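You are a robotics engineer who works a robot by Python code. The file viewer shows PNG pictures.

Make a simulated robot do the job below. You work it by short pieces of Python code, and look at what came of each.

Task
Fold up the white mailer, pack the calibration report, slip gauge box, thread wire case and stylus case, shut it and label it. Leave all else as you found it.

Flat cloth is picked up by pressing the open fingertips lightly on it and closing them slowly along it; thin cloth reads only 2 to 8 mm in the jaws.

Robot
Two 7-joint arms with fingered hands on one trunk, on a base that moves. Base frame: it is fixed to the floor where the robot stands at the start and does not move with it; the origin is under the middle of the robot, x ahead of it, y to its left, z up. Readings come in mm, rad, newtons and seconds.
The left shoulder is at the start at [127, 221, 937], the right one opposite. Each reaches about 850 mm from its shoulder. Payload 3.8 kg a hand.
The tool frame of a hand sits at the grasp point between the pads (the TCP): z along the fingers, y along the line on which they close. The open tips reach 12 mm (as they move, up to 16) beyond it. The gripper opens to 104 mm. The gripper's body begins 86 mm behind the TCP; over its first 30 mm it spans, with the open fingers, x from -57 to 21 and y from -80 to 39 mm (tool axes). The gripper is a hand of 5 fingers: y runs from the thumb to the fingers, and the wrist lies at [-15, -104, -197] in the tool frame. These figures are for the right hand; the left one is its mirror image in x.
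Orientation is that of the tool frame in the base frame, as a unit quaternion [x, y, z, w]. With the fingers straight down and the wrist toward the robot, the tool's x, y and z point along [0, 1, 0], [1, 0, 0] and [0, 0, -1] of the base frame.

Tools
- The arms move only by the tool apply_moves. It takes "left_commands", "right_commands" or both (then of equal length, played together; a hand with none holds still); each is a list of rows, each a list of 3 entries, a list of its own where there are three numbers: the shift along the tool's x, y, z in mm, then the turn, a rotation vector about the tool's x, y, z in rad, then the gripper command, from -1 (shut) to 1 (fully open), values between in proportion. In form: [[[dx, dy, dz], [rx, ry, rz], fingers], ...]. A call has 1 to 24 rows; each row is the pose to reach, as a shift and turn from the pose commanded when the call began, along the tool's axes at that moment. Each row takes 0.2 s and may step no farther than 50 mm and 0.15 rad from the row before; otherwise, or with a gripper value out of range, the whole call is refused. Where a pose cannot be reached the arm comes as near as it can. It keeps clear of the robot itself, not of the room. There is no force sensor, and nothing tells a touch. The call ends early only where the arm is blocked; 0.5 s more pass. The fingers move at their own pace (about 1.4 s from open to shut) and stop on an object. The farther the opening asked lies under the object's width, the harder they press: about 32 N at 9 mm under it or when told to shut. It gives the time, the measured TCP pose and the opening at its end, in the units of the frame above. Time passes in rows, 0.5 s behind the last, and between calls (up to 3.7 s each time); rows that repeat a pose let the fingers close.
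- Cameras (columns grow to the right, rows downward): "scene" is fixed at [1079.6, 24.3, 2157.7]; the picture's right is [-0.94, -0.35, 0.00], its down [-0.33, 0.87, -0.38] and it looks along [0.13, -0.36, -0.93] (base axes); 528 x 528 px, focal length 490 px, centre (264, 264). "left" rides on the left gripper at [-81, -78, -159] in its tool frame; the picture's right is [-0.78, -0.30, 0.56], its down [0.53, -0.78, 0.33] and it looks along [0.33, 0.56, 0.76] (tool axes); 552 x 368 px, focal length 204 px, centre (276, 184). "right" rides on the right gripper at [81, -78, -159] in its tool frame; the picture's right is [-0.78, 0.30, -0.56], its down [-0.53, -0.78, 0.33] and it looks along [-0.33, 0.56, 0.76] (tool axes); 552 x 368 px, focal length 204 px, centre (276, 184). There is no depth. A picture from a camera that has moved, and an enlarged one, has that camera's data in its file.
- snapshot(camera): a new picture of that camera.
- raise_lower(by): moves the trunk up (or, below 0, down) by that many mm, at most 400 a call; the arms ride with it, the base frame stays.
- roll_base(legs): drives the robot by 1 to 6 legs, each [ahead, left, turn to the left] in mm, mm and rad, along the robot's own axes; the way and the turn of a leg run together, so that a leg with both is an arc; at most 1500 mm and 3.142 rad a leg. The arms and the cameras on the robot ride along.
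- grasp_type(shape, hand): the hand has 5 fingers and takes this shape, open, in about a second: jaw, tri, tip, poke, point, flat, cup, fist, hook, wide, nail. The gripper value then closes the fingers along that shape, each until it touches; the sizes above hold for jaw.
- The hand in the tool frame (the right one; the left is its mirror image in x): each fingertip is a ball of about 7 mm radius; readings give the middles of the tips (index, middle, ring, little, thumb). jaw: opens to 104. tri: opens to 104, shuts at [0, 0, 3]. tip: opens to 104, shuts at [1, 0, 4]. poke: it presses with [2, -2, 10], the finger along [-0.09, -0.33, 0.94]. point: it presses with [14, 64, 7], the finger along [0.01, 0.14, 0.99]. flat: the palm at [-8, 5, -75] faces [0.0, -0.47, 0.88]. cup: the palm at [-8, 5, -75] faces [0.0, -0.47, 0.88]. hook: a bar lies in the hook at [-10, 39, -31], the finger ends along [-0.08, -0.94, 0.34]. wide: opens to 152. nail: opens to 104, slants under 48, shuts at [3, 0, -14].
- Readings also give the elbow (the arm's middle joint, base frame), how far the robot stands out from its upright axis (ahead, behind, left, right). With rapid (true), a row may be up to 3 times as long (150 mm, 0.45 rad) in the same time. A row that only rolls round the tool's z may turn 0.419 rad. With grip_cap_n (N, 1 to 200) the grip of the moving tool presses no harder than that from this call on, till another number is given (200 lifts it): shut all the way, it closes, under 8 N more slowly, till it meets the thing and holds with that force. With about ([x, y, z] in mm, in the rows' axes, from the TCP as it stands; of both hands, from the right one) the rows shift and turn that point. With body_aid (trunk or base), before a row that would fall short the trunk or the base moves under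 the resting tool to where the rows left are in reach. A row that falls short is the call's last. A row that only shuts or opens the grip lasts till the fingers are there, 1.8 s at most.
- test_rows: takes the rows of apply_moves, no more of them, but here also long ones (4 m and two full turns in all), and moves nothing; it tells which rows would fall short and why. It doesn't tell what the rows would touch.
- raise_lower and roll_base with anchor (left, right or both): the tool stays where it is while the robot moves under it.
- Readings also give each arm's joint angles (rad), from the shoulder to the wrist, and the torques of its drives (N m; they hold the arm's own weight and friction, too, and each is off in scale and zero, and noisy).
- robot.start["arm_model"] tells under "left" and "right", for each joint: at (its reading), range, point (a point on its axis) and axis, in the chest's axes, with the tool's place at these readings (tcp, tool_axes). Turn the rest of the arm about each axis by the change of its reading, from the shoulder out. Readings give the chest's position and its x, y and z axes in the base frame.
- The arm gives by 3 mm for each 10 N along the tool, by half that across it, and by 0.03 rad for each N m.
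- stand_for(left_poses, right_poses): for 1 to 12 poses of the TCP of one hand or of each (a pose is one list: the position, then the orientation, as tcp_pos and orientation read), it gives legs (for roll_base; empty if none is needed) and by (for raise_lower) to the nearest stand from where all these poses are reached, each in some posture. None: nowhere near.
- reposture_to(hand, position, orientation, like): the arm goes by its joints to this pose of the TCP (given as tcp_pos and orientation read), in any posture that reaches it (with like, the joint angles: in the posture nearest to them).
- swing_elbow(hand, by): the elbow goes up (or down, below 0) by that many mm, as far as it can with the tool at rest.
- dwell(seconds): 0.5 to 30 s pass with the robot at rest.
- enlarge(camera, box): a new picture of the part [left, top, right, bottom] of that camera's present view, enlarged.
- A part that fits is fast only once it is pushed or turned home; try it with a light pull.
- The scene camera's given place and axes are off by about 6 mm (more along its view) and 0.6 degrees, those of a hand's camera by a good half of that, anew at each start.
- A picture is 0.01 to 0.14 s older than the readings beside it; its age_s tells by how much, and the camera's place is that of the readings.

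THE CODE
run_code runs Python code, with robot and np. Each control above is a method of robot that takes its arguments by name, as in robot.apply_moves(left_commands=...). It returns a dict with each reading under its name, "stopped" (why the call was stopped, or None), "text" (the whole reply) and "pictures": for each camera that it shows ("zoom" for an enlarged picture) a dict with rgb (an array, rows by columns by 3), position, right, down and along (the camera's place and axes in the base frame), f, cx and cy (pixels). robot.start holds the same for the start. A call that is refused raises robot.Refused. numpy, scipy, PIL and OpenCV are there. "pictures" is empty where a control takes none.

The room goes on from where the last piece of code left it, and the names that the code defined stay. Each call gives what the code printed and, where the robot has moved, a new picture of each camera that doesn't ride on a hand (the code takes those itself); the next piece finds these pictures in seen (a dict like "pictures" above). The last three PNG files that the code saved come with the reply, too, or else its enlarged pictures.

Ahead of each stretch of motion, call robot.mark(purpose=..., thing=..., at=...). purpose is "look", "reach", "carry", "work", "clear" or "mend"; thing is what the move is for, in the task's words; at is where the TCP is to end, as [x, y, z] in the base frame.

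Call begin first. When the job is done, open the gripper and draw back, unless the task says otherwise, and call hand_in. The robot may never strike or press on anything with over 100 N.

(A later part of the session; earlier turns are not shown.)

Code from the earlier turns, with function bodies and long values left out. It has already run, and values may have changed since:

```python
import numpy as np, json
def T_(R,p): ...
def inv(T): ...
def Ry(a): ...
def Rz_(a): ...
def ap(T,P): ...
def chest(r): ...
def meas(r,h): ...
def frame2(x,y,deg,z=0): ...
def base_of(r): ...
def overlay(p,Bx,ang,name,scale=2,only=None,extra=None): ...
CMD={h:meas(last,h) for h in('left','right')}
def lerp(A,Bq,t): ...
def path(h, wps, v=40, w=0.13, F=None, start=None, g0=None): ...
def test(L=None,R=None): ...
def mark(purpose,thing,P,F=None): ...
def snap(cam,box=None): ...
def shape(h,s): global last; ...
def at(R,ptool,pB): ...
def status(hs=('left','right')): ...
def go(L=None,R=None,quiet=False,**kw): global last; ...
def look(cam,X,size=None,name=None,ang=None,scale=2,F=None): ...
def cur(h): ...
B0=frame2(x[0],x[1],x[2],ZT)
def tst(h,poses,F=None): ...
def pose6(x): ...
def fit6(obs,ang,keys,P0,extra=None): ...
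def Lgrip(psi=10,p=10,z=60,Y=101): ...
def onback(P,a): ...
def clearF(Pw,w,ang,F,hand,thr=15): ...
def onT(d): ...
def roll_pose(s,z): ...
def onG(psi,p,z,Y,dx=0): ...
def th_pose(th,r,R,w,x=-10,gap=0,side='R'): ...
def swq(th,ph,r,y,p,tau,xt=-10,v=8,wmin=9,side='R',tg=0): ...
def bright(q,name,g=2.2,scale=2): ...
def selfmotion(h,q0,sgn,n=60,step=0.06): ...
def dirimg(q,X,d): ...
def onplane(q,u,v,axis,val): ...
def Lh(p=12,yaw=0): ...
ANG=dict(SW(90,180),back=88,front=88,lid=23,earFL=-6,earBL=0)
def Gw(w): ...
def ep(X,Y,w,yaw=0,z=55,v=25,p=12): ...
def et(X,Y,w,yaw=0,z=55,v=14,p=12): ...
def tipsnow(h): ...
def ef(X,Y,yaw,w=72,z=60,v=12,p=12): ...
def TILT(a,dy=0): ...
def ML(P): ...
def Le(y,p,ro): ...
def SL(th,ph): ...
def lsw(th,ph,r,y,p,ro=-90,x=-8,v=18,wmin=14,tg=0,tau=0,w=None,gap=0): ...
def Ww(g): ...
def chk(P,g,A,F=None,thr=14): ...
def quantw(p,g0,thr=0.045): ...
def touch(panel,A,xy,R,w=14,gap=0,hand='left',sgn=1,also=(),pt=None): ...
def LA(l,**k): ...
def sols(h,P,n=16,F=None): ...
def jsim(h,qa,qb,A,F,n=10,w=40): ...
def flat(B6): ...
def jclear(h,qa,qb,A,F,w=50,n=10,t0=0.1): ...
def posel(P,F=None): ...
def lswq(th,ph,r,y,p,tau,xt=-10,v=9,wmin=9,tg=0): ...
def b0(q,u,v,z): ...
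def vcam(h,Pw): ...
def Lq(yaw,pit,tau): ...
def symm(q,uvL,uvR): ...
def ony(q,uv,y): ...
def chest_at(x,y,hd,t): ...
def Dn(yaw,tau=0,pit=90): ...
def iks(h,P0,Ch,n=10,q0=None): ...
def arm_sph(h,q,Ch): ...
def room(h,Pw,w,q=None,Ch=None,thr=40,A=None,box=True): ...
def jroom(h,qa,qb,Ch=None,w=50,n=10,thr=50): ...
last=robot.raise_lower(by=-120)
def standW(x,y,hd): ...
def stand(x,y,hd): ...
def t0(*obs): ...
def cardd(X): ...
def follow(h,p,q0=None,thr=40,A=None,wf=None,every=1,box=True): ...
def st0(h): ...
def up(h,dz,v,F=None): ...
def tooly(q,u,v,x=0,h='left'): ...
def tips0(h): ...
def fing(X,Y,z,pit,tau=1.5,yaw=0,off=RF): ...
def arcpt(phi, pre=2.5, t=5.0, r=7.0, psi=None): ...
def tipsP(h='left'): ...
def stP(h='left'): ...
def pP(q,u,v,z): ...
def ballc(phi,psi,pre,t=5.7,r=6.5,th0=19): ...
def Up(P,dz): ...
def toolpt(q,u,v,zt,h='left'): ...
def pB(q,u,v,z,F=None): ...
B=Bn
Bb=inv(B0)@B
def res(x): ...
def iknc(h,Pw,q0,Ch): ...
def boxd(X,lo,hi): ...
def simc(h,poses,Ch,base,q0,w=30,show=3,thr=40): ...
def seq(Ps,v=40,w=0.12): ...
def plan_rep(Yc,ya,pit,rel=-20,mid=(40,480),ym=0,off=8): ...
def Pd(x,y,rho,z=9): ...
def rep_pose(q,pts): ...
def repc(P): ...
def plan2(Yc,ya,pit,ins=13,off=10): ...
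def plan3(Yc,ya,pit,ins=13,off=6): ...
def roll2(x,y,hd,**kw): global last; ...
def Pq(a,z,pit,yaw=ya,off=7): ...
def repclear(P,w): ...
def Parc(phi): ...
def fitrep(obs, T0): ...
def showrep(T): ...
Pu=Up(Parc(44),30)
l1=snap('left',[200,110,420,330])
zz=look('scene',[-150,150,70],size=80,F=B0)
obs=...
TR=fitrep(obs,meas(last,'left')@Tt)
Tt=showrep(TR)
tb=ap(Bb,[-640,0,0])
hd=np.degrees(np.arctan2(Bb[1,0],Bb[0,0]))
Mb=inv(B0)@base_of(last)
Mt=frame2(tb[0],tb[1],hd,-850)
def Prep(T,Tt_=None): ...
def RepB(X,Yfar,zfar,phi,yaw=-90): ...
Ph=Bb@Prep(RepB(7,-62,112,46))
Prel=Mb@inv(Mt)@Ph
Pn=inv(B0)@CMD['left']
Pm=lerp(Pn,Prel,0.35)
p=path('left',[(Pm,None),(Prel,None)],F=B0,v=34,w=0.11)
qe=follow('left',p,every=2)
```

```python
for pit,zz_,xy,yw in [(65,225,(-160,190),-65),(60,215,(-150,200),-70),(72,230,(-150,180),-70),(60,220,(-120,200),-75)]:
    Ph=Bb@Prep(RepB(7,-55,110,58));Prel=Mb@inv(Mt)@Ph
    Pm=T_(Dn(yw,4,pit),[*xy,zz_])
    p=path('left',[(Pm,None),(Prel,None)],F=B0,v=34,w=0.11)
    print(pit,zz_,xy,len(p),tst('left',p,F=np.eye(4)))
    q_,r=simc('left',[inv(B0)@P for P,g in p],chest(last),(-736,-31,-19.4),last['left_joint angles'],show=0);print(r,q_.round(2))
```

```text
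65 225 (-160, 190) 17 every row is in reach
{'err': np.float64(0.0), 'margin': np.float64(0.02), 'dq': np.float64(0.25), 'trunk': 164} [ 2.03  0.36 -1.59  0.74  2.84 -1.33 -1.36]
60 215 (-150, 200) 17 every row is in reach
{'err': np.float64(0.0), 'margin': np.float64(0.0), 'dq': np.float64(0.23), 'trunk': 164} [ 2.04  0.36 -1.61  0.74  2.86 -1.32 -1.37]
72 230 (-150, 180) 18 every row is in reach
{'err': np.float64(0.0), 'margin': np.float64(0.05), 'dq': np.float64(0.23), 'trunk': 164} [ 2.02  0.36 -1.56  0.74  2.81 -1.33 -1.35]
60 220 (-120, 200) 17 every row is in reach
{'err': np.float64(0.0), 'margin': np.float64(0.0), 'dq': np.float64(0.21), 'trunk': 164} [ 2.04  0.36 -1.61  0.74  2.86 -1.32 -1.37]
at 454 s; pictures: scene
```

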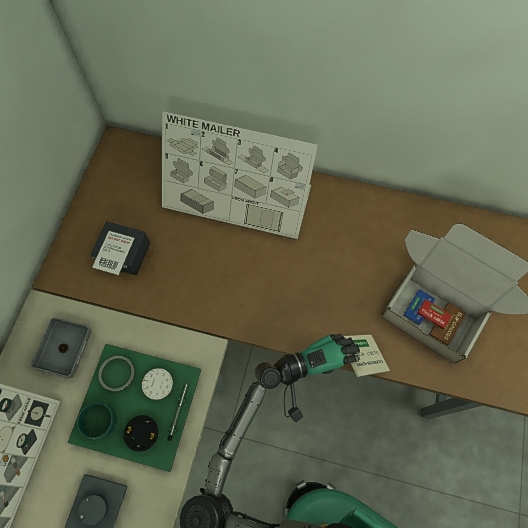

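```python
tb=ap(Bb,[-630,0,0]);Mt=frame2(tb[0],tb[1],hd,-850)
Ph=Bb@Prep(RepB(4,-52,112,60));Prel=Mb@inv(Mt)@Ph
Pm=T_(Dn(-70,4,70),[-150,180,228])
p=path('left',[(Pm,None),(Prel,None)],F=B0,v=36,w=0.12);test(L=p)
mark('carry','calibration report',Bb@Prep(RepB(7,-74,22,46)),F=B0)
ok=go(L=p,quiet=True);st0('left')
l1=snap('left',[200,110,420,330]);bright(l1,'a.png',1.6)
if ok and last['left_grip_width']>0.3 and last['left_elbow'][2]-850>165:
    roll2(tb[0],tb[1],hd);status(['left'])
l1=snap('left',[200,110,420,330]);bright(l1,'b.png',1.6)
s=look('scene',[0,0,80],size=150);overlay(s,B,ANG,'s.png',2)
```

```text
16 rows: every row is in reach
left fingertips at the last pose, as now bent (base frame): [[535.0, -348.0, 1082.0], [532.0, -365.0, 1084.0], [529.0, -382.0, 1087.0], [533.0, -396.0, 1097.0], [546.0, -358.0, 1076.0]]
left [-133.9 -226.7  232.8] lag [3.7 2.4 0.3] w 1.1 q [1.878, 0.38, -1.18, 0.84, 2.423, -1.365, -1.185] elb [-295.  140.  239.]
  tips [[-141.6, -227.9, 230.6], [-126.3, -234.7, 232.2], [-110.3, -239.9, 236.5], [-95.1, -240.5, 247.6], [-130.8, -220.4, 225.9]] 
  tool [[-6.7, 2.7, 3.7], [10.1, 2.8, 3.4], [27.1, 3.0, -0.2], [42.0, 3.6, -11.6], [-0.3, -9.6, 2.1]]
None [] at [-566.6  213.3] -20.5 t 461.1 [-150.0, 306.0]
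left tcpB [  1.35  13.12 232.7 ] lag [2.65 3.51 0.28] rot [-0.97 -3.29  1.58] w 1.6 q [1.88, 0.38, -1.18, 0.84, 2.42, -1.36, -1.18] elb [-267.79  310.47  241.7 ]
   tipsB [[-6.5, 9.5, 229.7], [11.3, 8.1, 233.2], [28.0, 8.6, 236.5], [42.5, 13.0, 247.5], [2.6, 21.1, 225.0]] 
   tipsT [[-7.7, 2.3, 4.3], [10.3, 3.4, 2.5], [0.0, -10.9, 2.3]] tau [18.75, -0.36, 6.75, -0.12, 1.03, 0.23, 0.02]
at 461 s; pictures: scene, a.png, b.png, s.png
```

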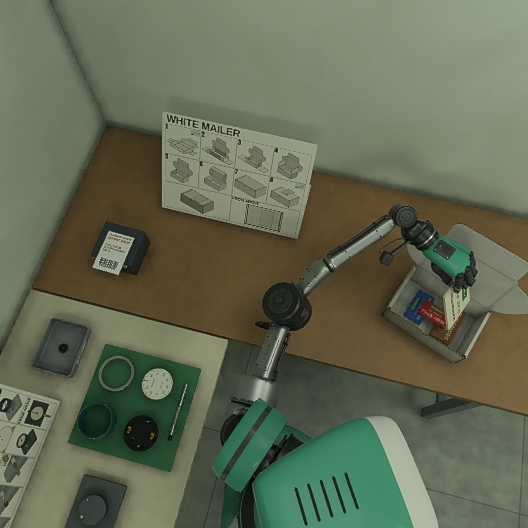

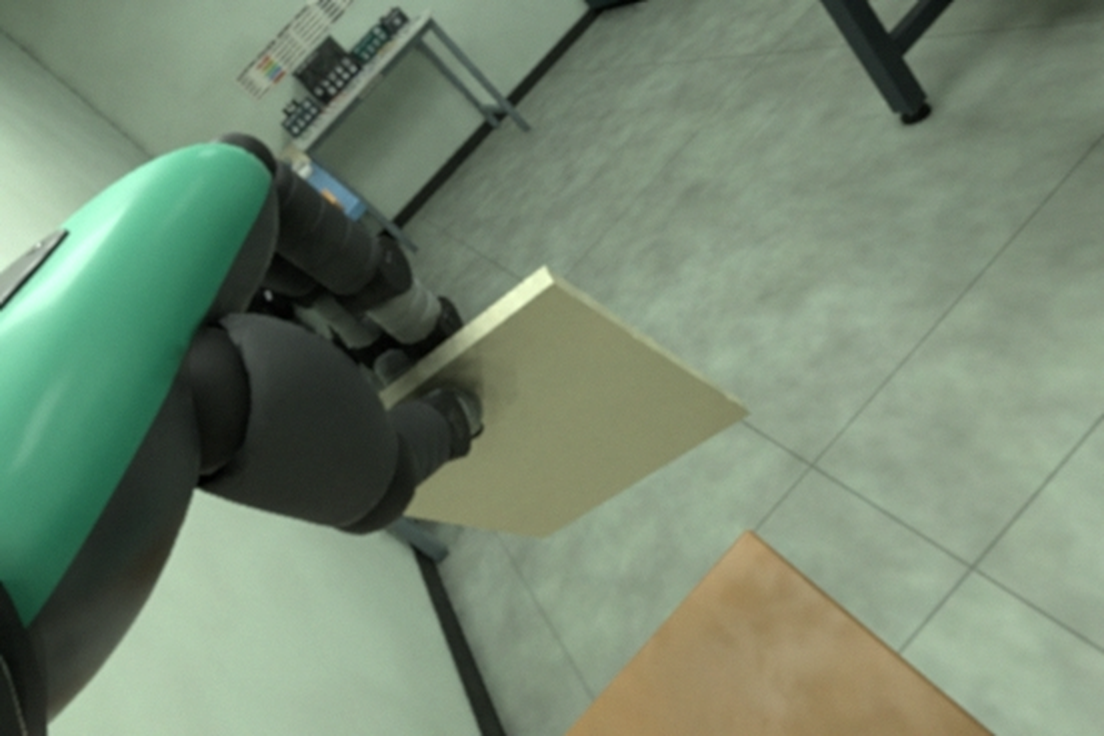

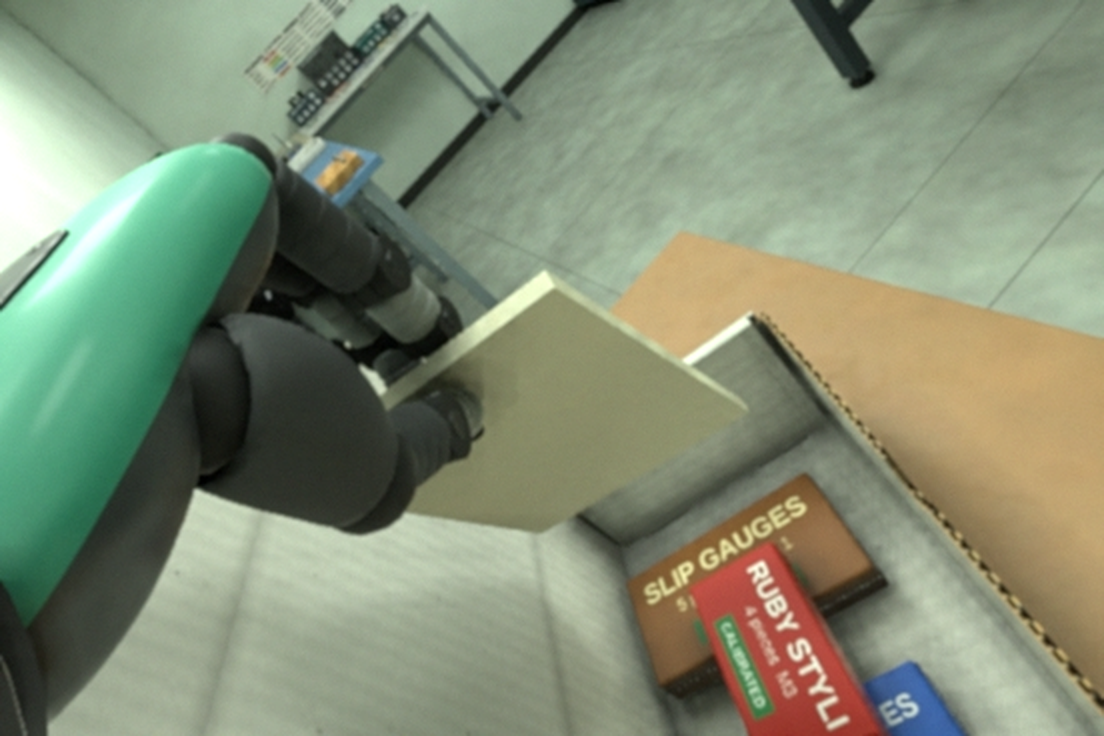

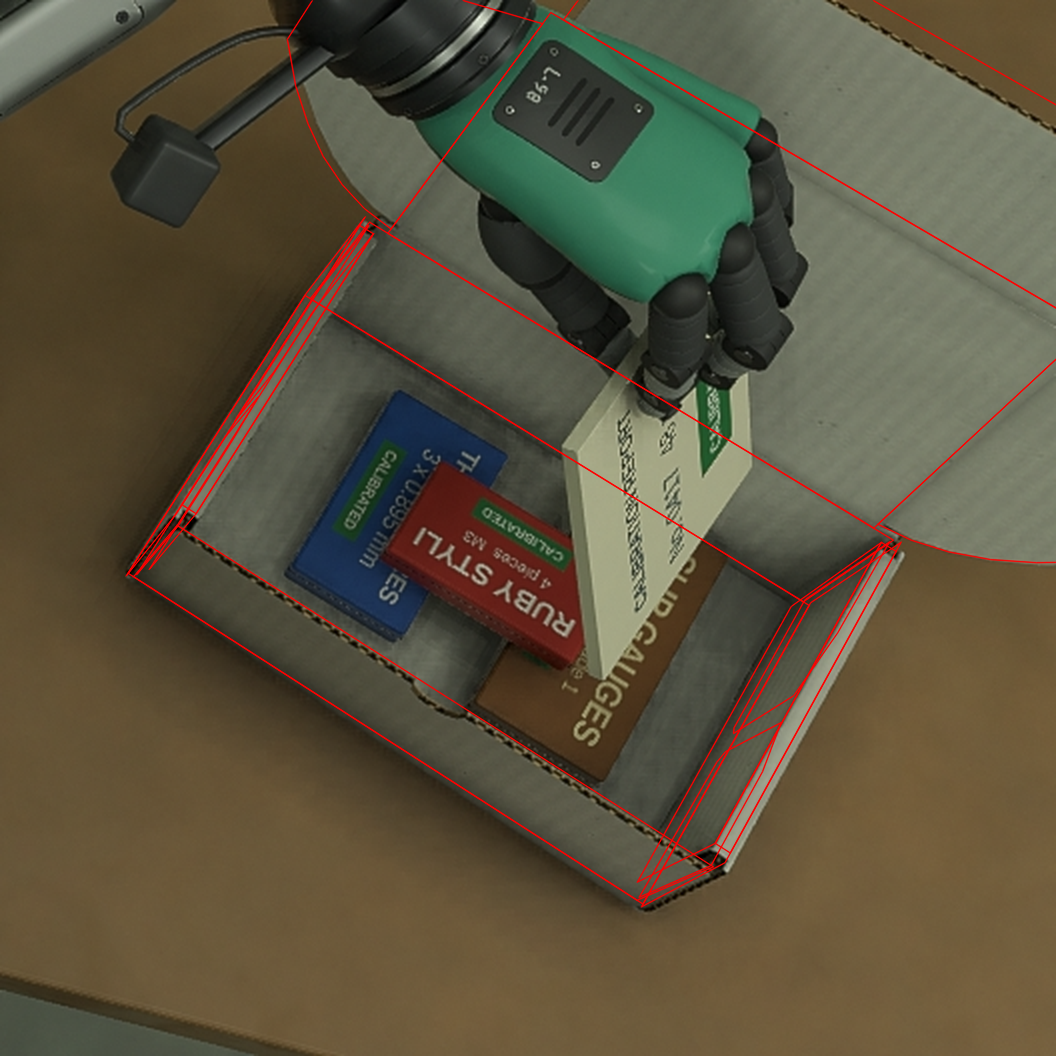

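```python
obs=[(s,[148,52.5,5.7],754,461),(s,[148,-52.5,5.7],605,679),(s,[0,-52.5,5.7],575,452),(s,[0,-52.5,0],564,446),(l1,[0,-52.5,5.7],545,271),(l1,[0,-52.5,0],555,285),(l1,[148,-52.5,0],745,411),(l1,[148,52.5,0],542,532)]
TR=fitrep(obs,meas(last,'left')@Tt);Tt=showrep(TR)
print(ap(inv(B)@TR,[[0,-52.5,0],[0,52.5,0],[148,52.5,0],[148,-52.5,0]]).round(1))
for zt in (34,36): print('stylus',zt,[pB(s,u,v,zt).round(1).tolist() for u,v in[(442,462),(387,551),(567,665)]],[pB(l1,u,v,zt).round(1).tolist() for u,v in[(770,544),(691,585)]])
for zt in (18,20): print('slip',zt,[pB(s,u,v,zt).round(1).tolist() for u,v in[(601,779),(476,704)]],[pB(l1,u,v,zt).round(1).tolist() for u,v in[(805,475),(628,577),(884,577),(663,686)]])
```

```text
res [1.  0.5 0.7 0.9 0.5 0.3 0.6 1.4]
tool: origin [  6.5  -5.5 -13.7] x [-0.07 -0.1   0.99] y [ 1.   -0.05  0.06] z [0.05 0.99 0.1 ]
tips in report [[18.1, -13.5, 8.9], [15.0, 4.3, 10.7], [11.2, 20.9, 10.8], [-1.1, 35.0, 10.9], [16.9, -5.2, -4.0]]
corners B0 [[-9.0, 30.4, 242.1], [86.6, -13.2, 241.6], [58.8, -72.7, 109.0], [-36.8, -29.1, 109.5]]
[[-44.3  28.1 242.1]
 [ 60.5  21.1 241.6]
 [ 55.6 -44.4 109. ]
 [-49.2 -37.5 109.5]]
stylus 34 [[26.2, 36.5, 34.0], [-18.3, 36.8, 34.0], [-18.6, -41.1, 34.0]] [[-15.9, -41.1, 34.0], [25.6, -43.4, 34.0]]
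stylus 36 [[25.2, 36.7, 36.0], [-19.2, 37.0, 36.0], [-19.5, -40.8, 36.0]] [[-16.3, -39.6, 36.0], [24.9, -41.9, 36.0]]
slip 18 [[-44.1, -74.9, 18.0], [-45.7, -22.1, 18.0]] [[-44.0, -74.7, 18.0], [62.2, -77.6, 18.0], [-46.5, -15.7, 18.0], [62.1, -19.8, 18.0]]
slip 20 [[-45.0, -74.5, 20.0], [-46.5, -21.8, 20.0]] [[-44.2, -73.0, 20.0], [61.3, -75.9, 20.0], [-46.7, -14.5, 20.0], [61.2, -18.5, 20.0]]
at 461 s; pictures: none, as the robot has not moved
```

```python
P1=Prep(RepB(8,-68,19.5,51))     # in B
print(P1[:3,3],np.degrees(np.arcsin(-P1[2,2])))
def under(phi,a):
    f=np.radians(phi);e=np.array([np.cos(f),np.sin(f)])
    if phi>=30.6: O=np.array([-68,20.]);L=148
    else: O=np.array([-41,36.]);L=116.6
    return O+(L-a)*e,np.array([-np.sin(f),np.cos(f)])
def Plx(phi,a,pit,w,h=8):
    u,n=under(phi,a);c=u-n*h
    R=Dn(-90,0,pit);return at(R,[0,-(w/2+8),3],[3,c[0],c[1]])
key=[(49,17,47,12,7.5),(44,16,51,15,8),(38,15,56,20,8),(32,13,61,26,8.5),(26,11,66,31,10),(21,10,70,36,11.5),(17,9,73,40,13)]
pl=[(B@Plx(*k),Gw(k[3])) for k in key]
Pe=Plx(*key[-1]);rel=[(B@T_(np.eye(3),[0,dy,dz])@Pe,Gw(w)) for dy,dz,w in[(6,1,40),(11,3,44),(15,6,44),(16,12,44)]]
pd=path('left',[(lerp(cur('left'),P1,0.12),None,12),(Up(P1,14),None,28),(P1,None,7)])
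for P,g in pl+rel: print(ap(inv(B)@P,[0,-(Ww(g)/2+8),3]).round(0),end='')
print();follow('left',pd[-2:]+pl+rel,thr=25);test(L=pd+pl+rel)
```

```text
[  2.06  11.53 128.16] 45.012668902620376
[  3.  24. 114.][  3.  33. 106.][ 3. 42. 96.][ 3. 51. 84.][ 3. 58. 73.][ 3. 63. 63.][ 3. 66. 55.][ 3. 72. 56.][ 3. 79. 57.][ 3. 83. 60.][ 3. 84. 66.]
[ 29.  -1. 135.] [1.54, 0.52, -1.09, 1.08, 2.52, -1.13, -1.38]  elbz 155 []
[ 29.  -1. 128.] [1.53, 0.52, -1.09, 1.08, 2.52, -1.12, -1.39]  elbz 152 []
[ 31.   2. 126.] [1.56, 0.5, -1.12, 1.02, 2.52, -1.17, -1.32]  elbz 159 []
[ 33.   8. 118.] [1.59, 0.51, -1.15, 1.02, 2.48, -1.18, -1.3]  elbz 166 []
[ 35.  14. 108.] [1.63, 0.51, -1.2, 1.02, 2.43, -1.19, -1.26]  elbz 174 []
[37. 19. 97.] [1.66, 0.51, -1.24, 1.02, 2.38, -1.21, -1.23]  elbz 181 []
[39. 23. 86.] [1.69, 0.5, -1.29, 1.02, 2.33, -1.22, -1.2]  elbz 188 ['lid:lit0 24', 'inL:th1 20']
[39. 24. 75.] [1.71, 0.49, -1.33, 1.02, 2.28, -1.22, -1.18]  elbz 192 ['back:lit0 22', 'lid:lit0 22', 'sideL:th1 22', 'inL:th1 15']
[39. 25. 66.] [1.72, 0.48, -1.35, 1.02, 2.25, -1.22, -1.16]  elbz 195 ['back:lit0 19', 'lid:lit0 19', 'sideL:th1 18', 'inL:th1 10']
[42. 30. 67.] [1.72, 0.49, -1.35, 1.02, 2.25, -1.23, -1.17]  elbz 195 ['back:lit0 19', 'lid:lit0 19', 'sideL:th1 13', 'inL:th1 6']
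[43. 35. 69.] [1.73, 0.5, -1.35, 1.02, 2.26, -1.24, -1.17]  elbz 196 ['back:lit0 20', 'lid:lit0 20', 'sideL:th1 9', 'inL:th1 1']
[45. 39. 72.] [1.73, 0.51, -1.35, 1.02, 2.26, -1.25, -1.17]  elbz 197 ['back:lit0 21', 'lid:lit0 21', 'sideL:th1 7', 'inL:th1 -0']
[45. 40. 78.] [1.74, 0.51, -1.35, 1.02, 2.26, -1.26, -1.16]  elbz 200 ['back:lit0 23', 'lid:lit0 22', 'sideL:th1 9', 'inL:th1 1']
17 rows: every row is in reach
left fingertips at the last pose, as now bent (base frame): [[828.0, -503.0, 925.0], [823.0, -519.0, 928.0], [819.0, -536.0, 929.0], [818.0, -551.0, 941.0], [838.0, -513.0, 923.0]]
at 461 s; pictures: scene
```

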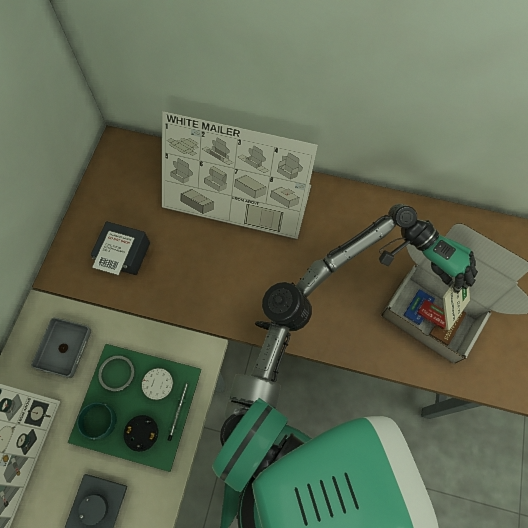

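```python
mark('carry','calibration report',P1)
go(L=pd,quiet=True);status(['left'])
l1=snap('left',[200,110,420,330]);bright(l1,'b.png',1.8)
s=look('scene',[0,0,60],size=140);bright(s,'s.png',1.5)
```

```text
left tcpB [  4.58  16.63 130.  ] lag [2.51 5.1  1.84] rot [-3.68  1.77  2.16] w 1.2 q [1.51, 0.5, -1.03, 1.06, 2.47, -1.15, -1.38] elb [-291.71  345.85  145.9 ]
   tipsB [[-3.0, 11.9, 128.0], [14.5, 12.1, 131.3], [31.4, 14.9, 134.4], [45.6, 22.6, 144.0], [5.3, 22.7, 120.7]] 
   tipsT [[-7.7, 2.3, 4.3], [10.0, 3.6, 2.9], [0.0, -10.9, 2.3]] tau [18.35, 0.49, 7.62, 1.52, 1.12, 0.04, 0.03]
at 463 s; pictures: scene, b.png, s.png
```

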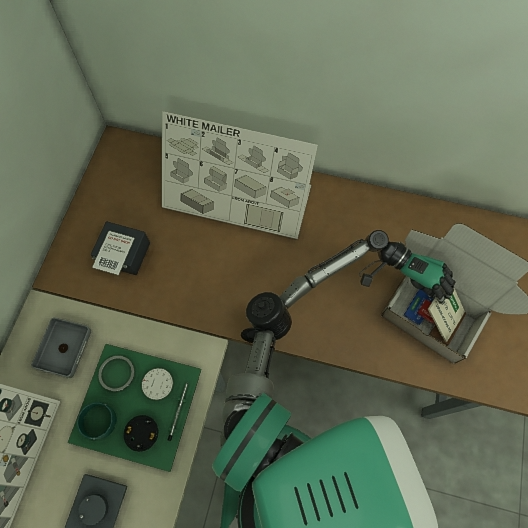

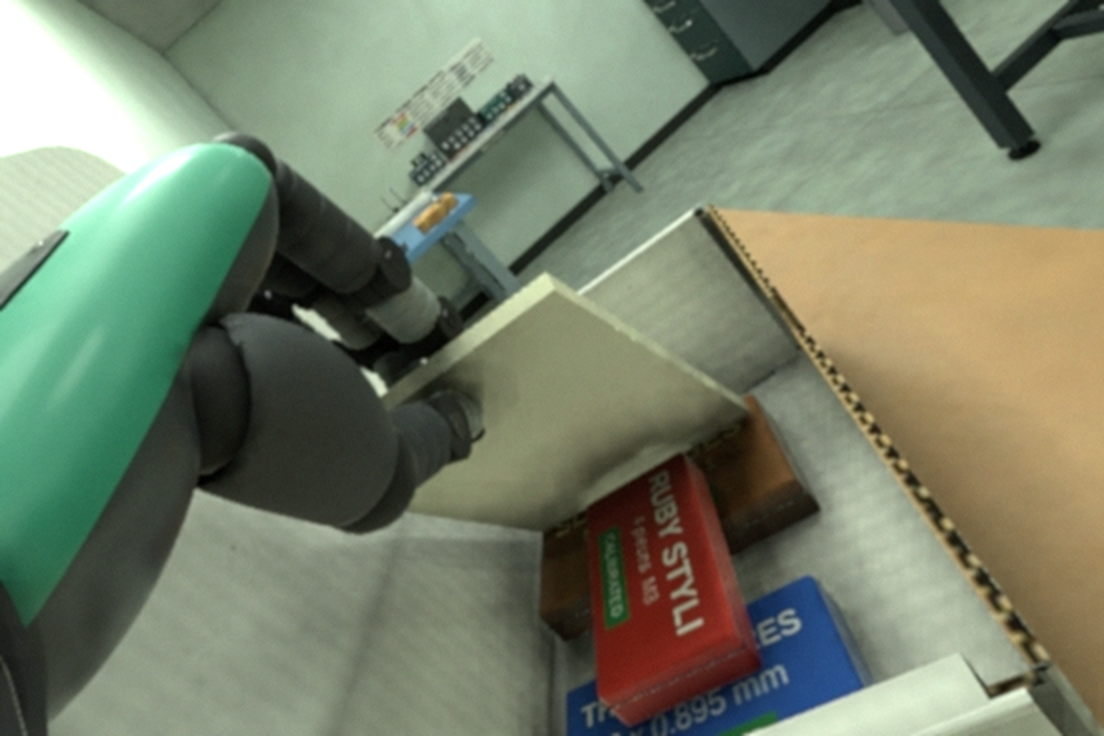

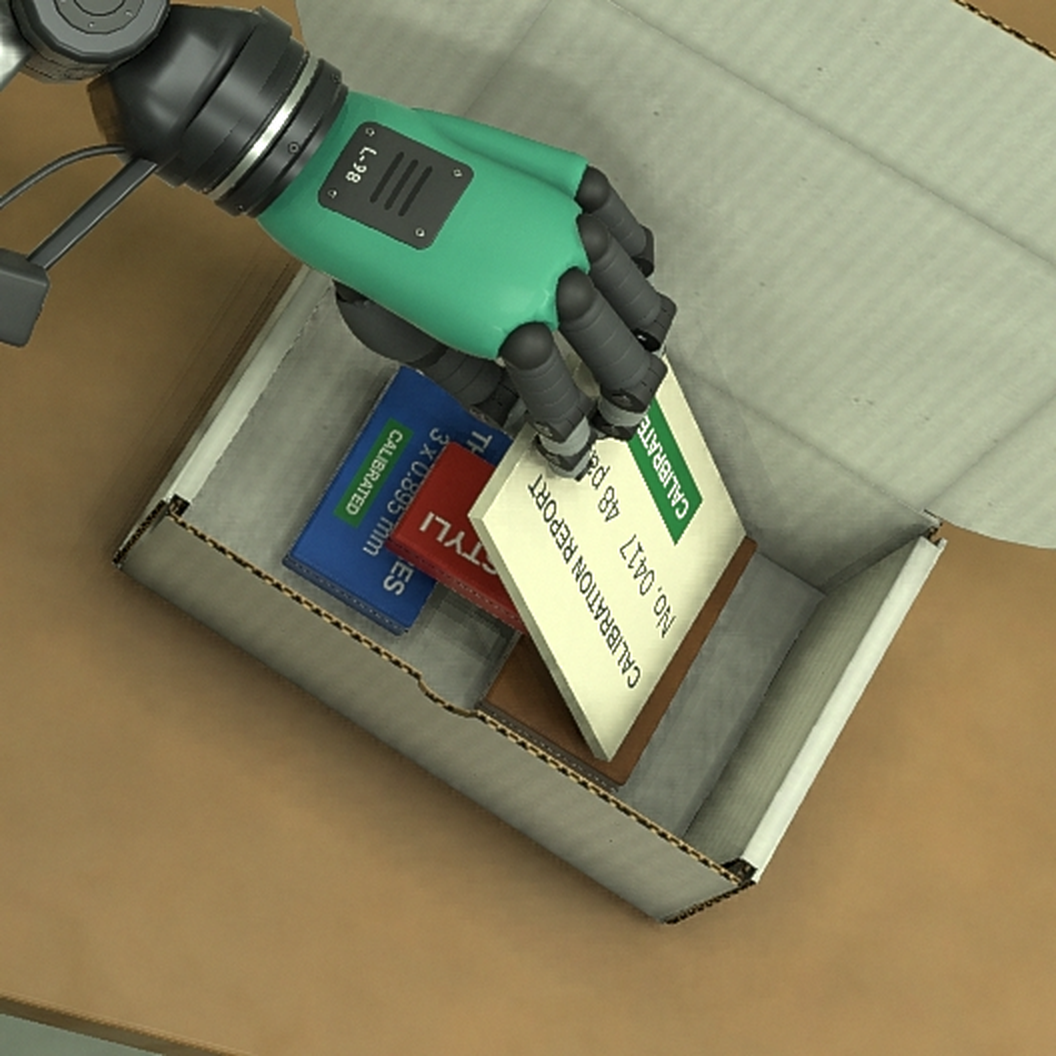

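```python
obs=[(s,[148,52.5,5.7],745,530),(s,[148,-52.5,5.7],610,759),(s,[0,-52.5,5.7],482,518),(s,[0,-52.5,0],470,514),(l1,[0,-52.5,5.7],547,273),(l1,[0,-52.5,0],557,287),(l1,[148,-52.5,0],746,414),(l1,[148,52.5,0],545,531)]
TR=fitrep(obs,meas(last,'left')@Tt);Tt=showrep(TR)
print(ap(inv(B)@TR,[[0,-52.5,0],[0,52.5,0],[148,52.5,0],[148,-52.5,0]]).round(1))
off=(CMD['left'][:3,:3]@(tipsnow('left')-np.array(last['left_fingertips'])).mean(0));print('true cmd - CMD',B[:3,:3].T@off)
```

```text
res [0.7 1.  0.5 1.  0.7 1.1 1.4 2.3]
tool: origin [  7.3  -6.2 -11.9] x [-0.07 -0.1   0.99] y [ 1.   -0.04  0.07] z [0.04 0.99 0.1 ]
tips in report [[16.3, -14.2, 9.6], [13.5, 3.3, 11.3], [9.3, 20.1, 11.0], [-3.2, 34.2, 10.9], [15.1, -6.1, -3.5]]
corners B0 [[-5.2, 31.1, 134.6], [92.6, -7.1, 134.6], [58.7, -93.9, 19.6], [-39.1, -55.7, 19.6]]
[[-41.   30.  134.6]
 [ 64.   28.9 134.6]
 [ 63.  -64.3  19.6]
 [-42.  -63.2  19.6]]
true cmd - CMD [2.75 5.83 0.76]
at 463 s; pictures: scene
```

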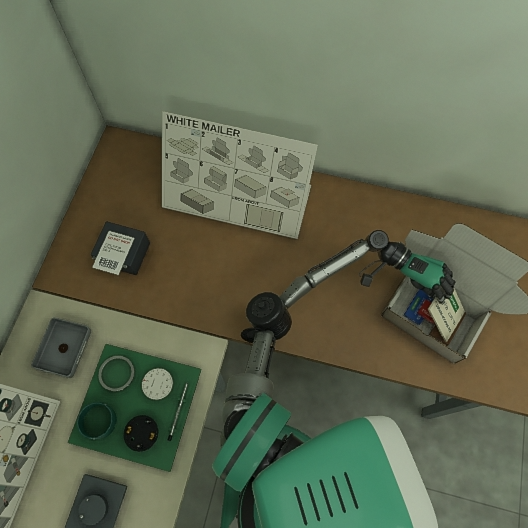

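```python
CMD['left']=T_(np.eye(3),off)@CMD['left']
Pn=cur('left')
def under(phi,a):
    f=np.radians(phi);e=np.array([np.cos(f),np.sin(f)])
    if phi>=29.5: O=np.array([-69,20.]);L=148
    else: O=np.array([-41,36.]);L=115.7
    return O+(L-a)*e,np.array([-np.sin(f),np.cos(f)])
def Plx(phi,a,pit,w,h=8):
    u,n=under(phi,a);c=u-n*h
    return at(Dn(-90,0,pit),[0,-(w/2+8),3],[4.5,c[0],c[1]])
Ps_=T_(np.eye(3),[-1,-5.2,0.8])@Pn
print(ap(Ps_,[0,-10.9,2.3]),ap(Plx(50,16,46,10,7),[0,-13,3]))
key=[(50,16,46,10,7),(47,16,48,14,8),(42,15,52,18,8),(37,14,57,22,8),(32,13,61,26,8.5),(26,11,66,31,10),(21,10,70,36,11.5),(17,9,74,40,13)]
pl=[(B@Ps_,-1.0)]+[(B@Plx(*k),Gw(k[3])) for k in key]
pl.insert(2,pl[1])
go(L=pl,quiet=True);status(['left'])
l1=snap('left',[200,110,420,330]);bright(l1,'b.png',1.8)
s=look('scene',[0,0,60],size=140);bright(s,'s.png',1.5)
```

```text
[  4.52  18.28 120.43] [  4.5   21.21 116.62]
left tcpB [ 4.77 38.87 66.  ] lag [0.27 0.12 0.63] rot [-6.72 -1.89 -1.42] w 39.1 q [1.68, 0.45, -1.26, 1.0, 2.16, -1.26, -1.13] elb [-279.09  327.6   188.  ]
   tipsB [[-1.6, 11.6, 69.5], [15.8, 11.8, 69.6], [31.9, 12.3, 73.9], [46.7, 13.9, 85.8], [4.7, 64.8, 55.5]] 
   tipsT [[-6.3, 27.2, 4.3], [11.1, 27.0, 4.2], [-0.1, -27.8, 2.8]] tau [18.44, -0.02, 7.37, 0.2, 0.84, 0.12, 0.01]
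at 466 s; pictures: scene, b.png, s.png
```

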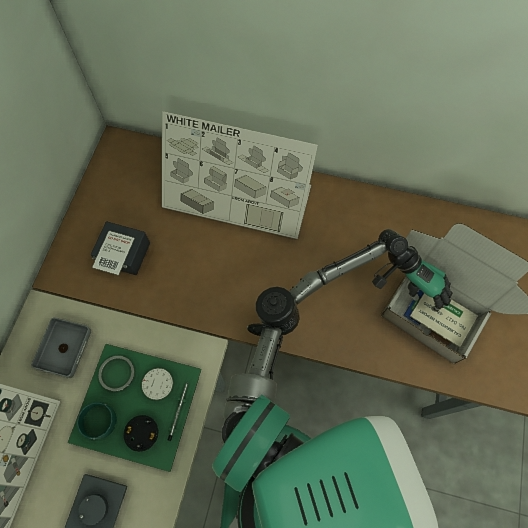

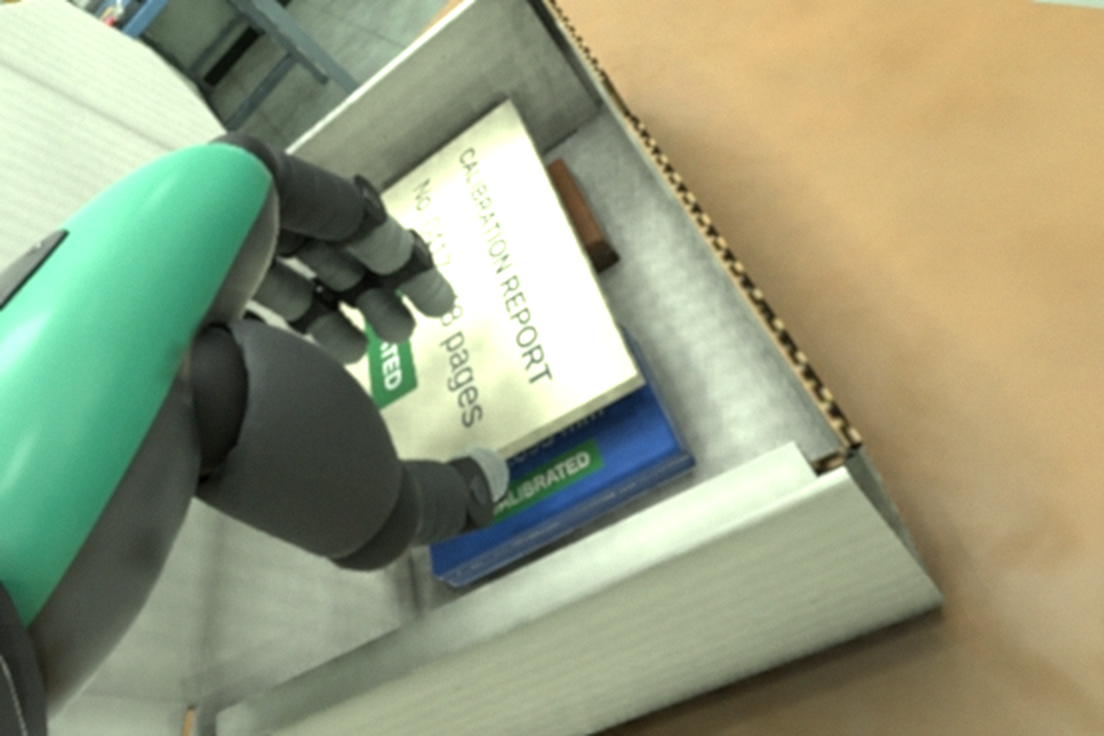

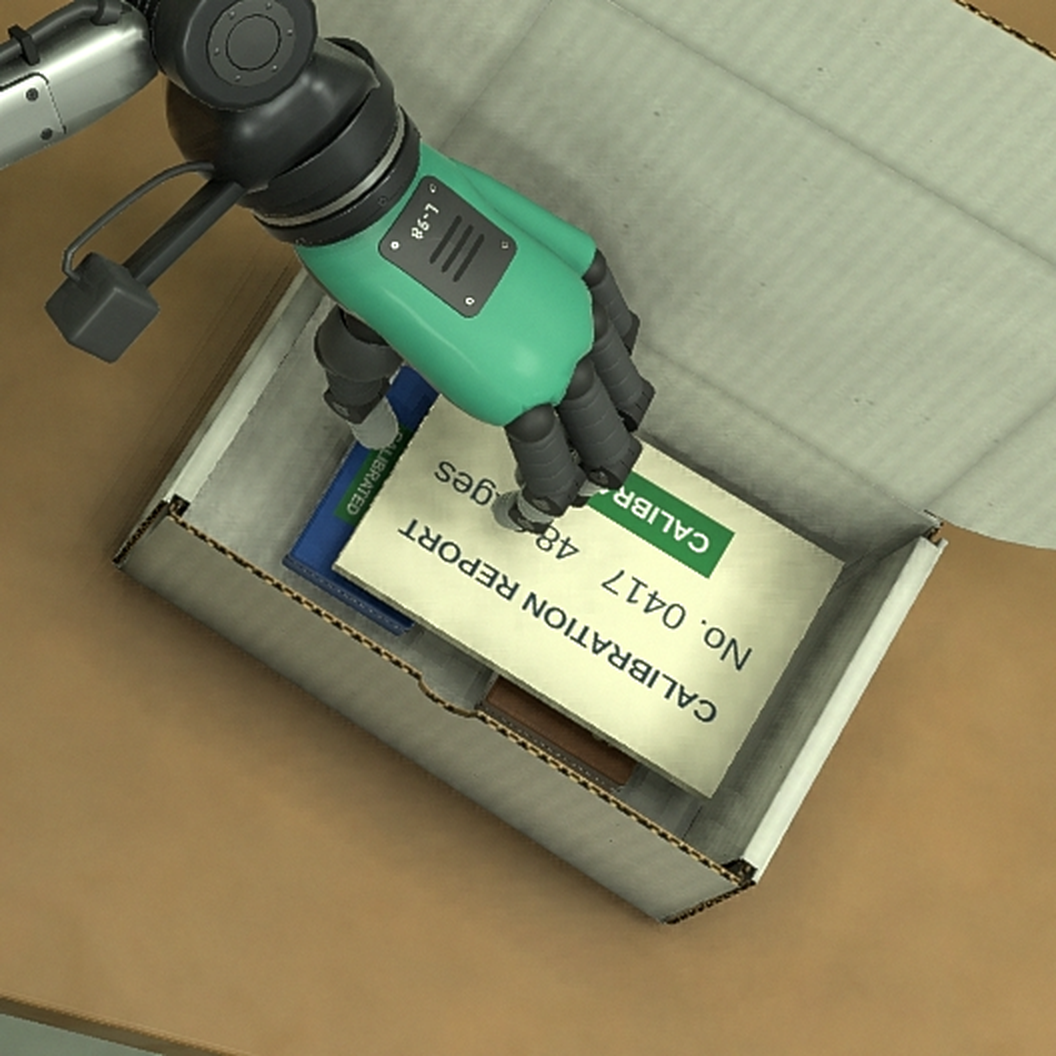

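```python
obs=[(s,[148,52.5,5.7],843,566),(s,[148,-52.5,5.7],711,797),(s,[0,-52.5,5.7],333,568),(l1,[0,-52.5,5.7],641,377),(l1,[148,-52.5,5.7],509,99)]
TR=fitrep(obs,B@T_(Rz_(-90),[10,45,36]))
print(ap(inv(B)@TR,[[0,-52.5,0],[0,52.5,0],[148,52.5,0],[148,-52.5,0]]).round(1))
for zt in(40,42,44): print(zt,[pB(s,u,v,zt)[:2].round(1).tolist() for u,v in[(843,566),(711,797),(333,568)]],[pB(l1,u,v,zt)[:2].round(1).tolist() for u,v in[(509,99),(641,377)]])
overlay(s,B,ANG,'s.png',2)
```

```text
res [0.4 1.2 0.8 1.  0.9]
[[-41.9  48.7  28.9]
 [ 63.1  48.3  27.7]
 [ 62.6 -99.5  35.8]
 [-42.4 -99.1  37. ]]
40 [[63.3, -99.9], [-39.9, -99.0], [-43.3, 49.3]] [[-42.5, -102.4], [-44.1, 53.0]]
42 [[62.3, -99.5], [-40.7, -98.6], [-44.1, 49.4]] [[-43.0, -99.1], [-44.5, 54.4]]
44 [[61.3, -99.1], [-41.6, -98.2], [-45.0, 49.6]] [[-43.5, -95.7], [-45.0, 55.7]]
at 466 s; pictures: s.png
```

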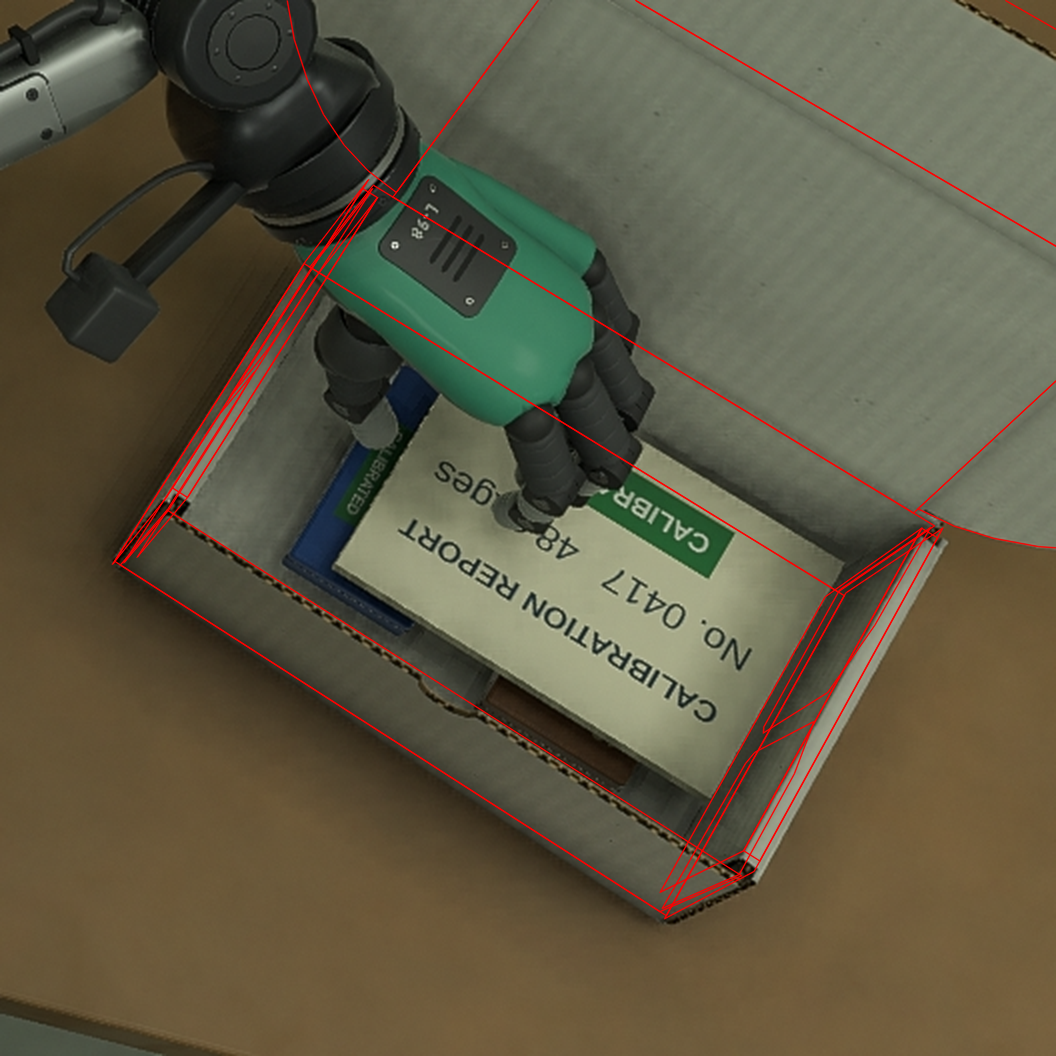

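```python
Pn=cur('left')
Pt_=T_(Dn(-90,-10,80),[4,60,128])
mark('clear','calibration report',Pt_)
p=path('left',[(Up(Pn,35),None,20),(Pt_,None,25)])
follow('left',p,thr=25)
go(L=p,quiet=True)
shape('left','point');status(['left'])
l1=snap('left',[170,100,420,330]);bright(l1,'b.png',1.6)
s=look('scene',[0,20,100],size=150);bright(s,'s.png',1.5)
```

```text
[40. 23. 82.] [1.71, 0.45, -1.26, 1.0, 2.16, -1.28, -1.11]  elbz 194 ['back:lit0 24', 'lid:lit0 22', 'inL:th1 20']
[40. 23. 99.] [1.74, 0.45, -1.26, 0.99, 2.16, -1.3, -1.09]  elbz 202 []
[ 44.  33. 113.] [1.8, 0.38, -1.28, 0.85, 2.18, -1.43, -1.06]  elbz 218 []
[ 48.  43. 128.] [1.87, 0.28, -1.3, 0.63, 2.18, -1.58, -1.06]  elbz 237 []
left point 0.0 [[-15.2, 64.0, -0.8], [9.9, -7.8, -51.7], [25.2, -10.0, -59.1], [37.3, -10.7, -62.2], [-18.7, 33.1, -26.5]]
left tcpB [  2.47  59.55 127.9 ] lag [-1.53 -0.45 -0.1 ] rot [ 0.37 -5.54  4.33] w 0.0 q [1.87, 0.29, -1.31, 0.67, 2.2, -1.56, -1.04] elb [-263.34  283.02  237.4 ]
   tipsB [[-10.2, -3.4, 142.2], [20.5, 76.3, 175.1], [36.7, 79.8, 179.3], [49.1, 81.1, 180.2], [-10.5, 31.5, 162.4]] 
   tipsT [[-15.2, 64.0, -0.8], [9.9, -7.8, -51.7], [-18.7, 33.1, -26.5]] tau [18.95, -0.04, 5.77, -0.57, 0.86, -0.03, -0.01]
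at 468 s; pictures: scene, b.png, s.png
```

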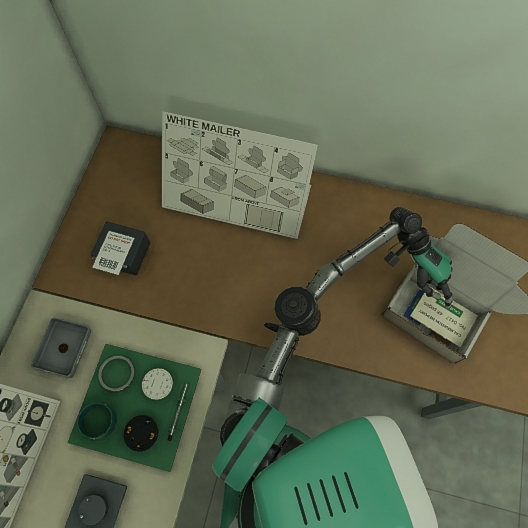

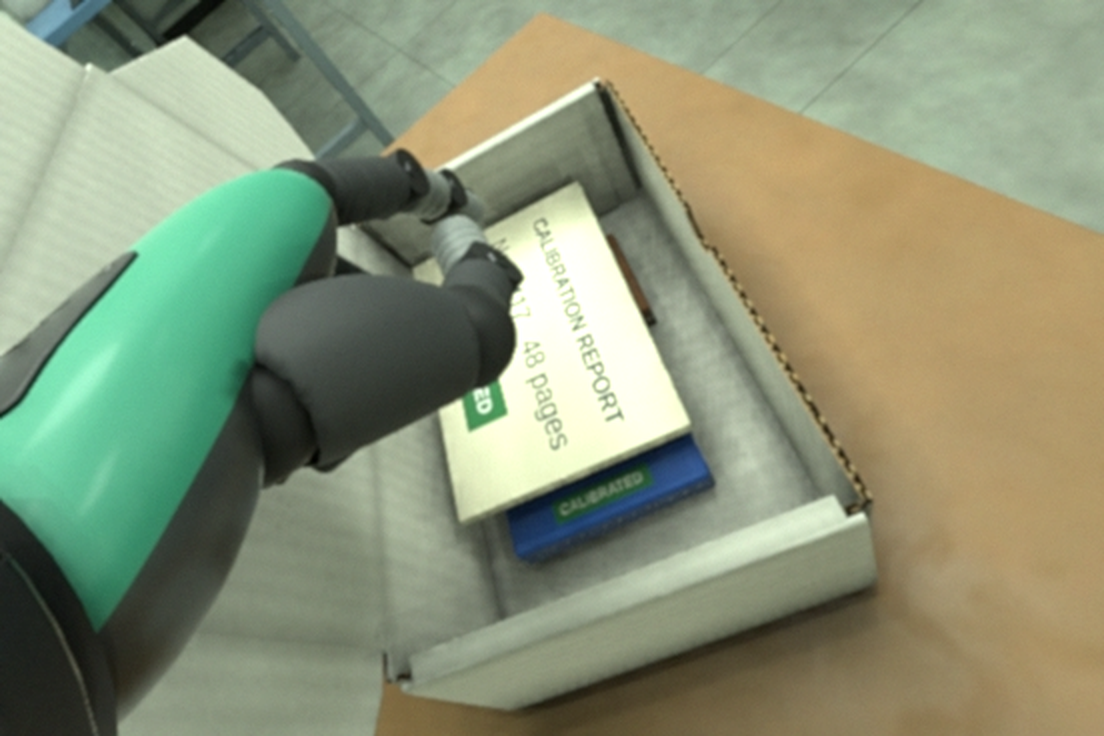

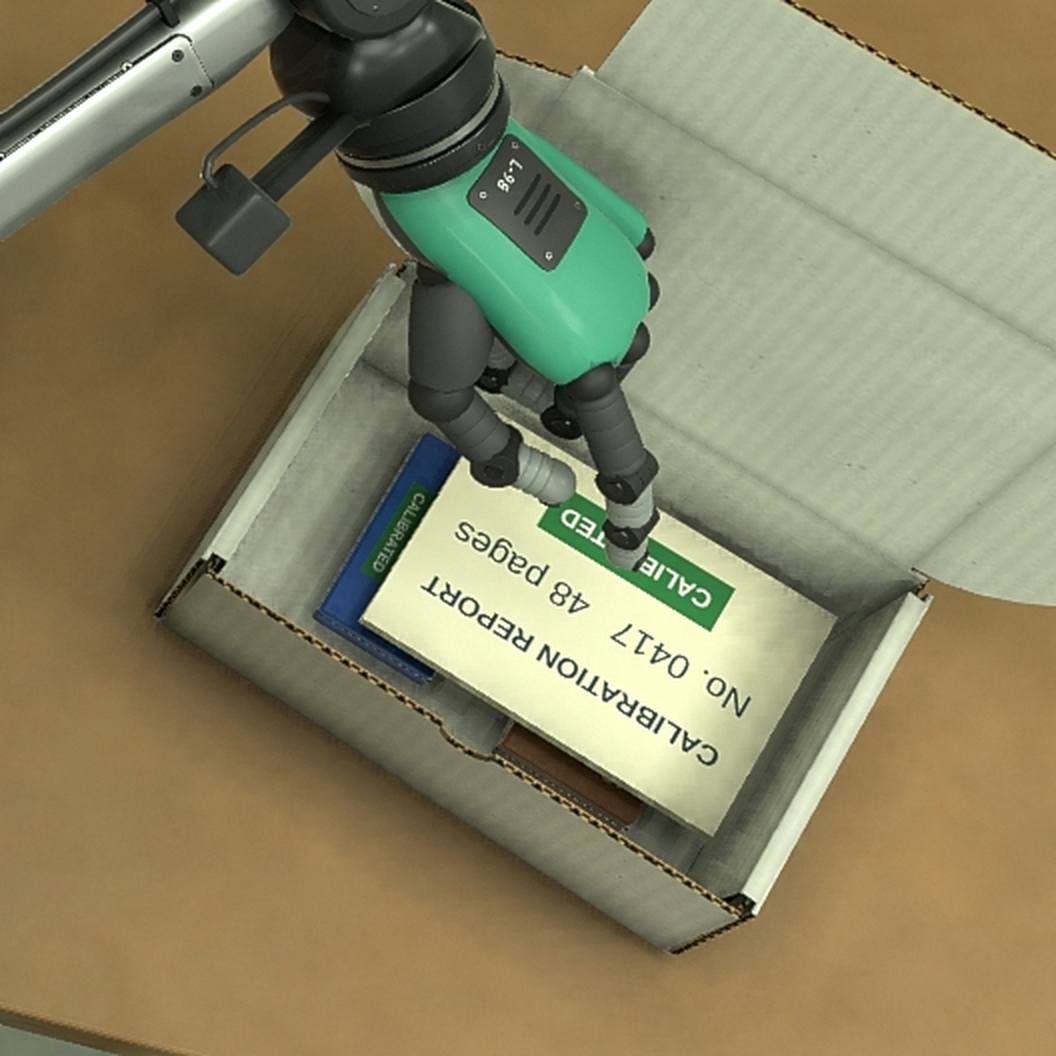

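```python
IXL=np.array([-15.2,64,-0.5]);IXR=IXL*[-1,1,1]
Rd=Dn(-90,5,84)
Pa=at(Rd,IXL,[0,-16,75]);Pb=at(Rd,IXL,[0,-16,44])
mark('mend','calibration report',Pb)
p=path('left',[(Pa,None,28),(Up(Pb,9),None,22),(Pb,None,5)]);test(L=p)
go(L=p,quiet=True);status(['left']);print(ap(cur('left'),tipsnow('left'))[0])
l1=snap('left',[170,100,420,330]);bright(l1,'b.png',1.6)
```

```text
5 rows: every row is in reach
left fingertips at the last pose, as now bent (base frame): [[755.0, -487.0, 894.0], [824.0, -525.0, 939.0], [824.0, -540.0, 948.0], [821.0, -551.0, 952.0], [789.0, -488.0, 916.0]]
left tcpB [14.22 47.9  40.6 ] lag [-1.54  0.3   2.43] rot [-5.39 -2.25  0.51] w 0.0 q [1.74, 0.45, -1.38, 1.04, 2.05, -1.21, -1.11] elb [-276.27  326.67  196.2 ]
   tipsB [[-1.6, -15.6, 47.0], [19.4, 62.1, 96.0], [33.1, 64.7, 104.0], [44.8, 65.3, 108.9], [-6.0, 20.2, 69.7]] 
   tipsT [[-15.2, 64.0, -0.8], [10.1, -8.1, -55.9], [-17.6, 30.9, -27.6]] tau [15.72, -0.27, 6.6, -0.64, 0.39, 0.03, -0.07]
[  1.39 -16.08  43.  ]
at 470 s; pictures: scene, b.png
```

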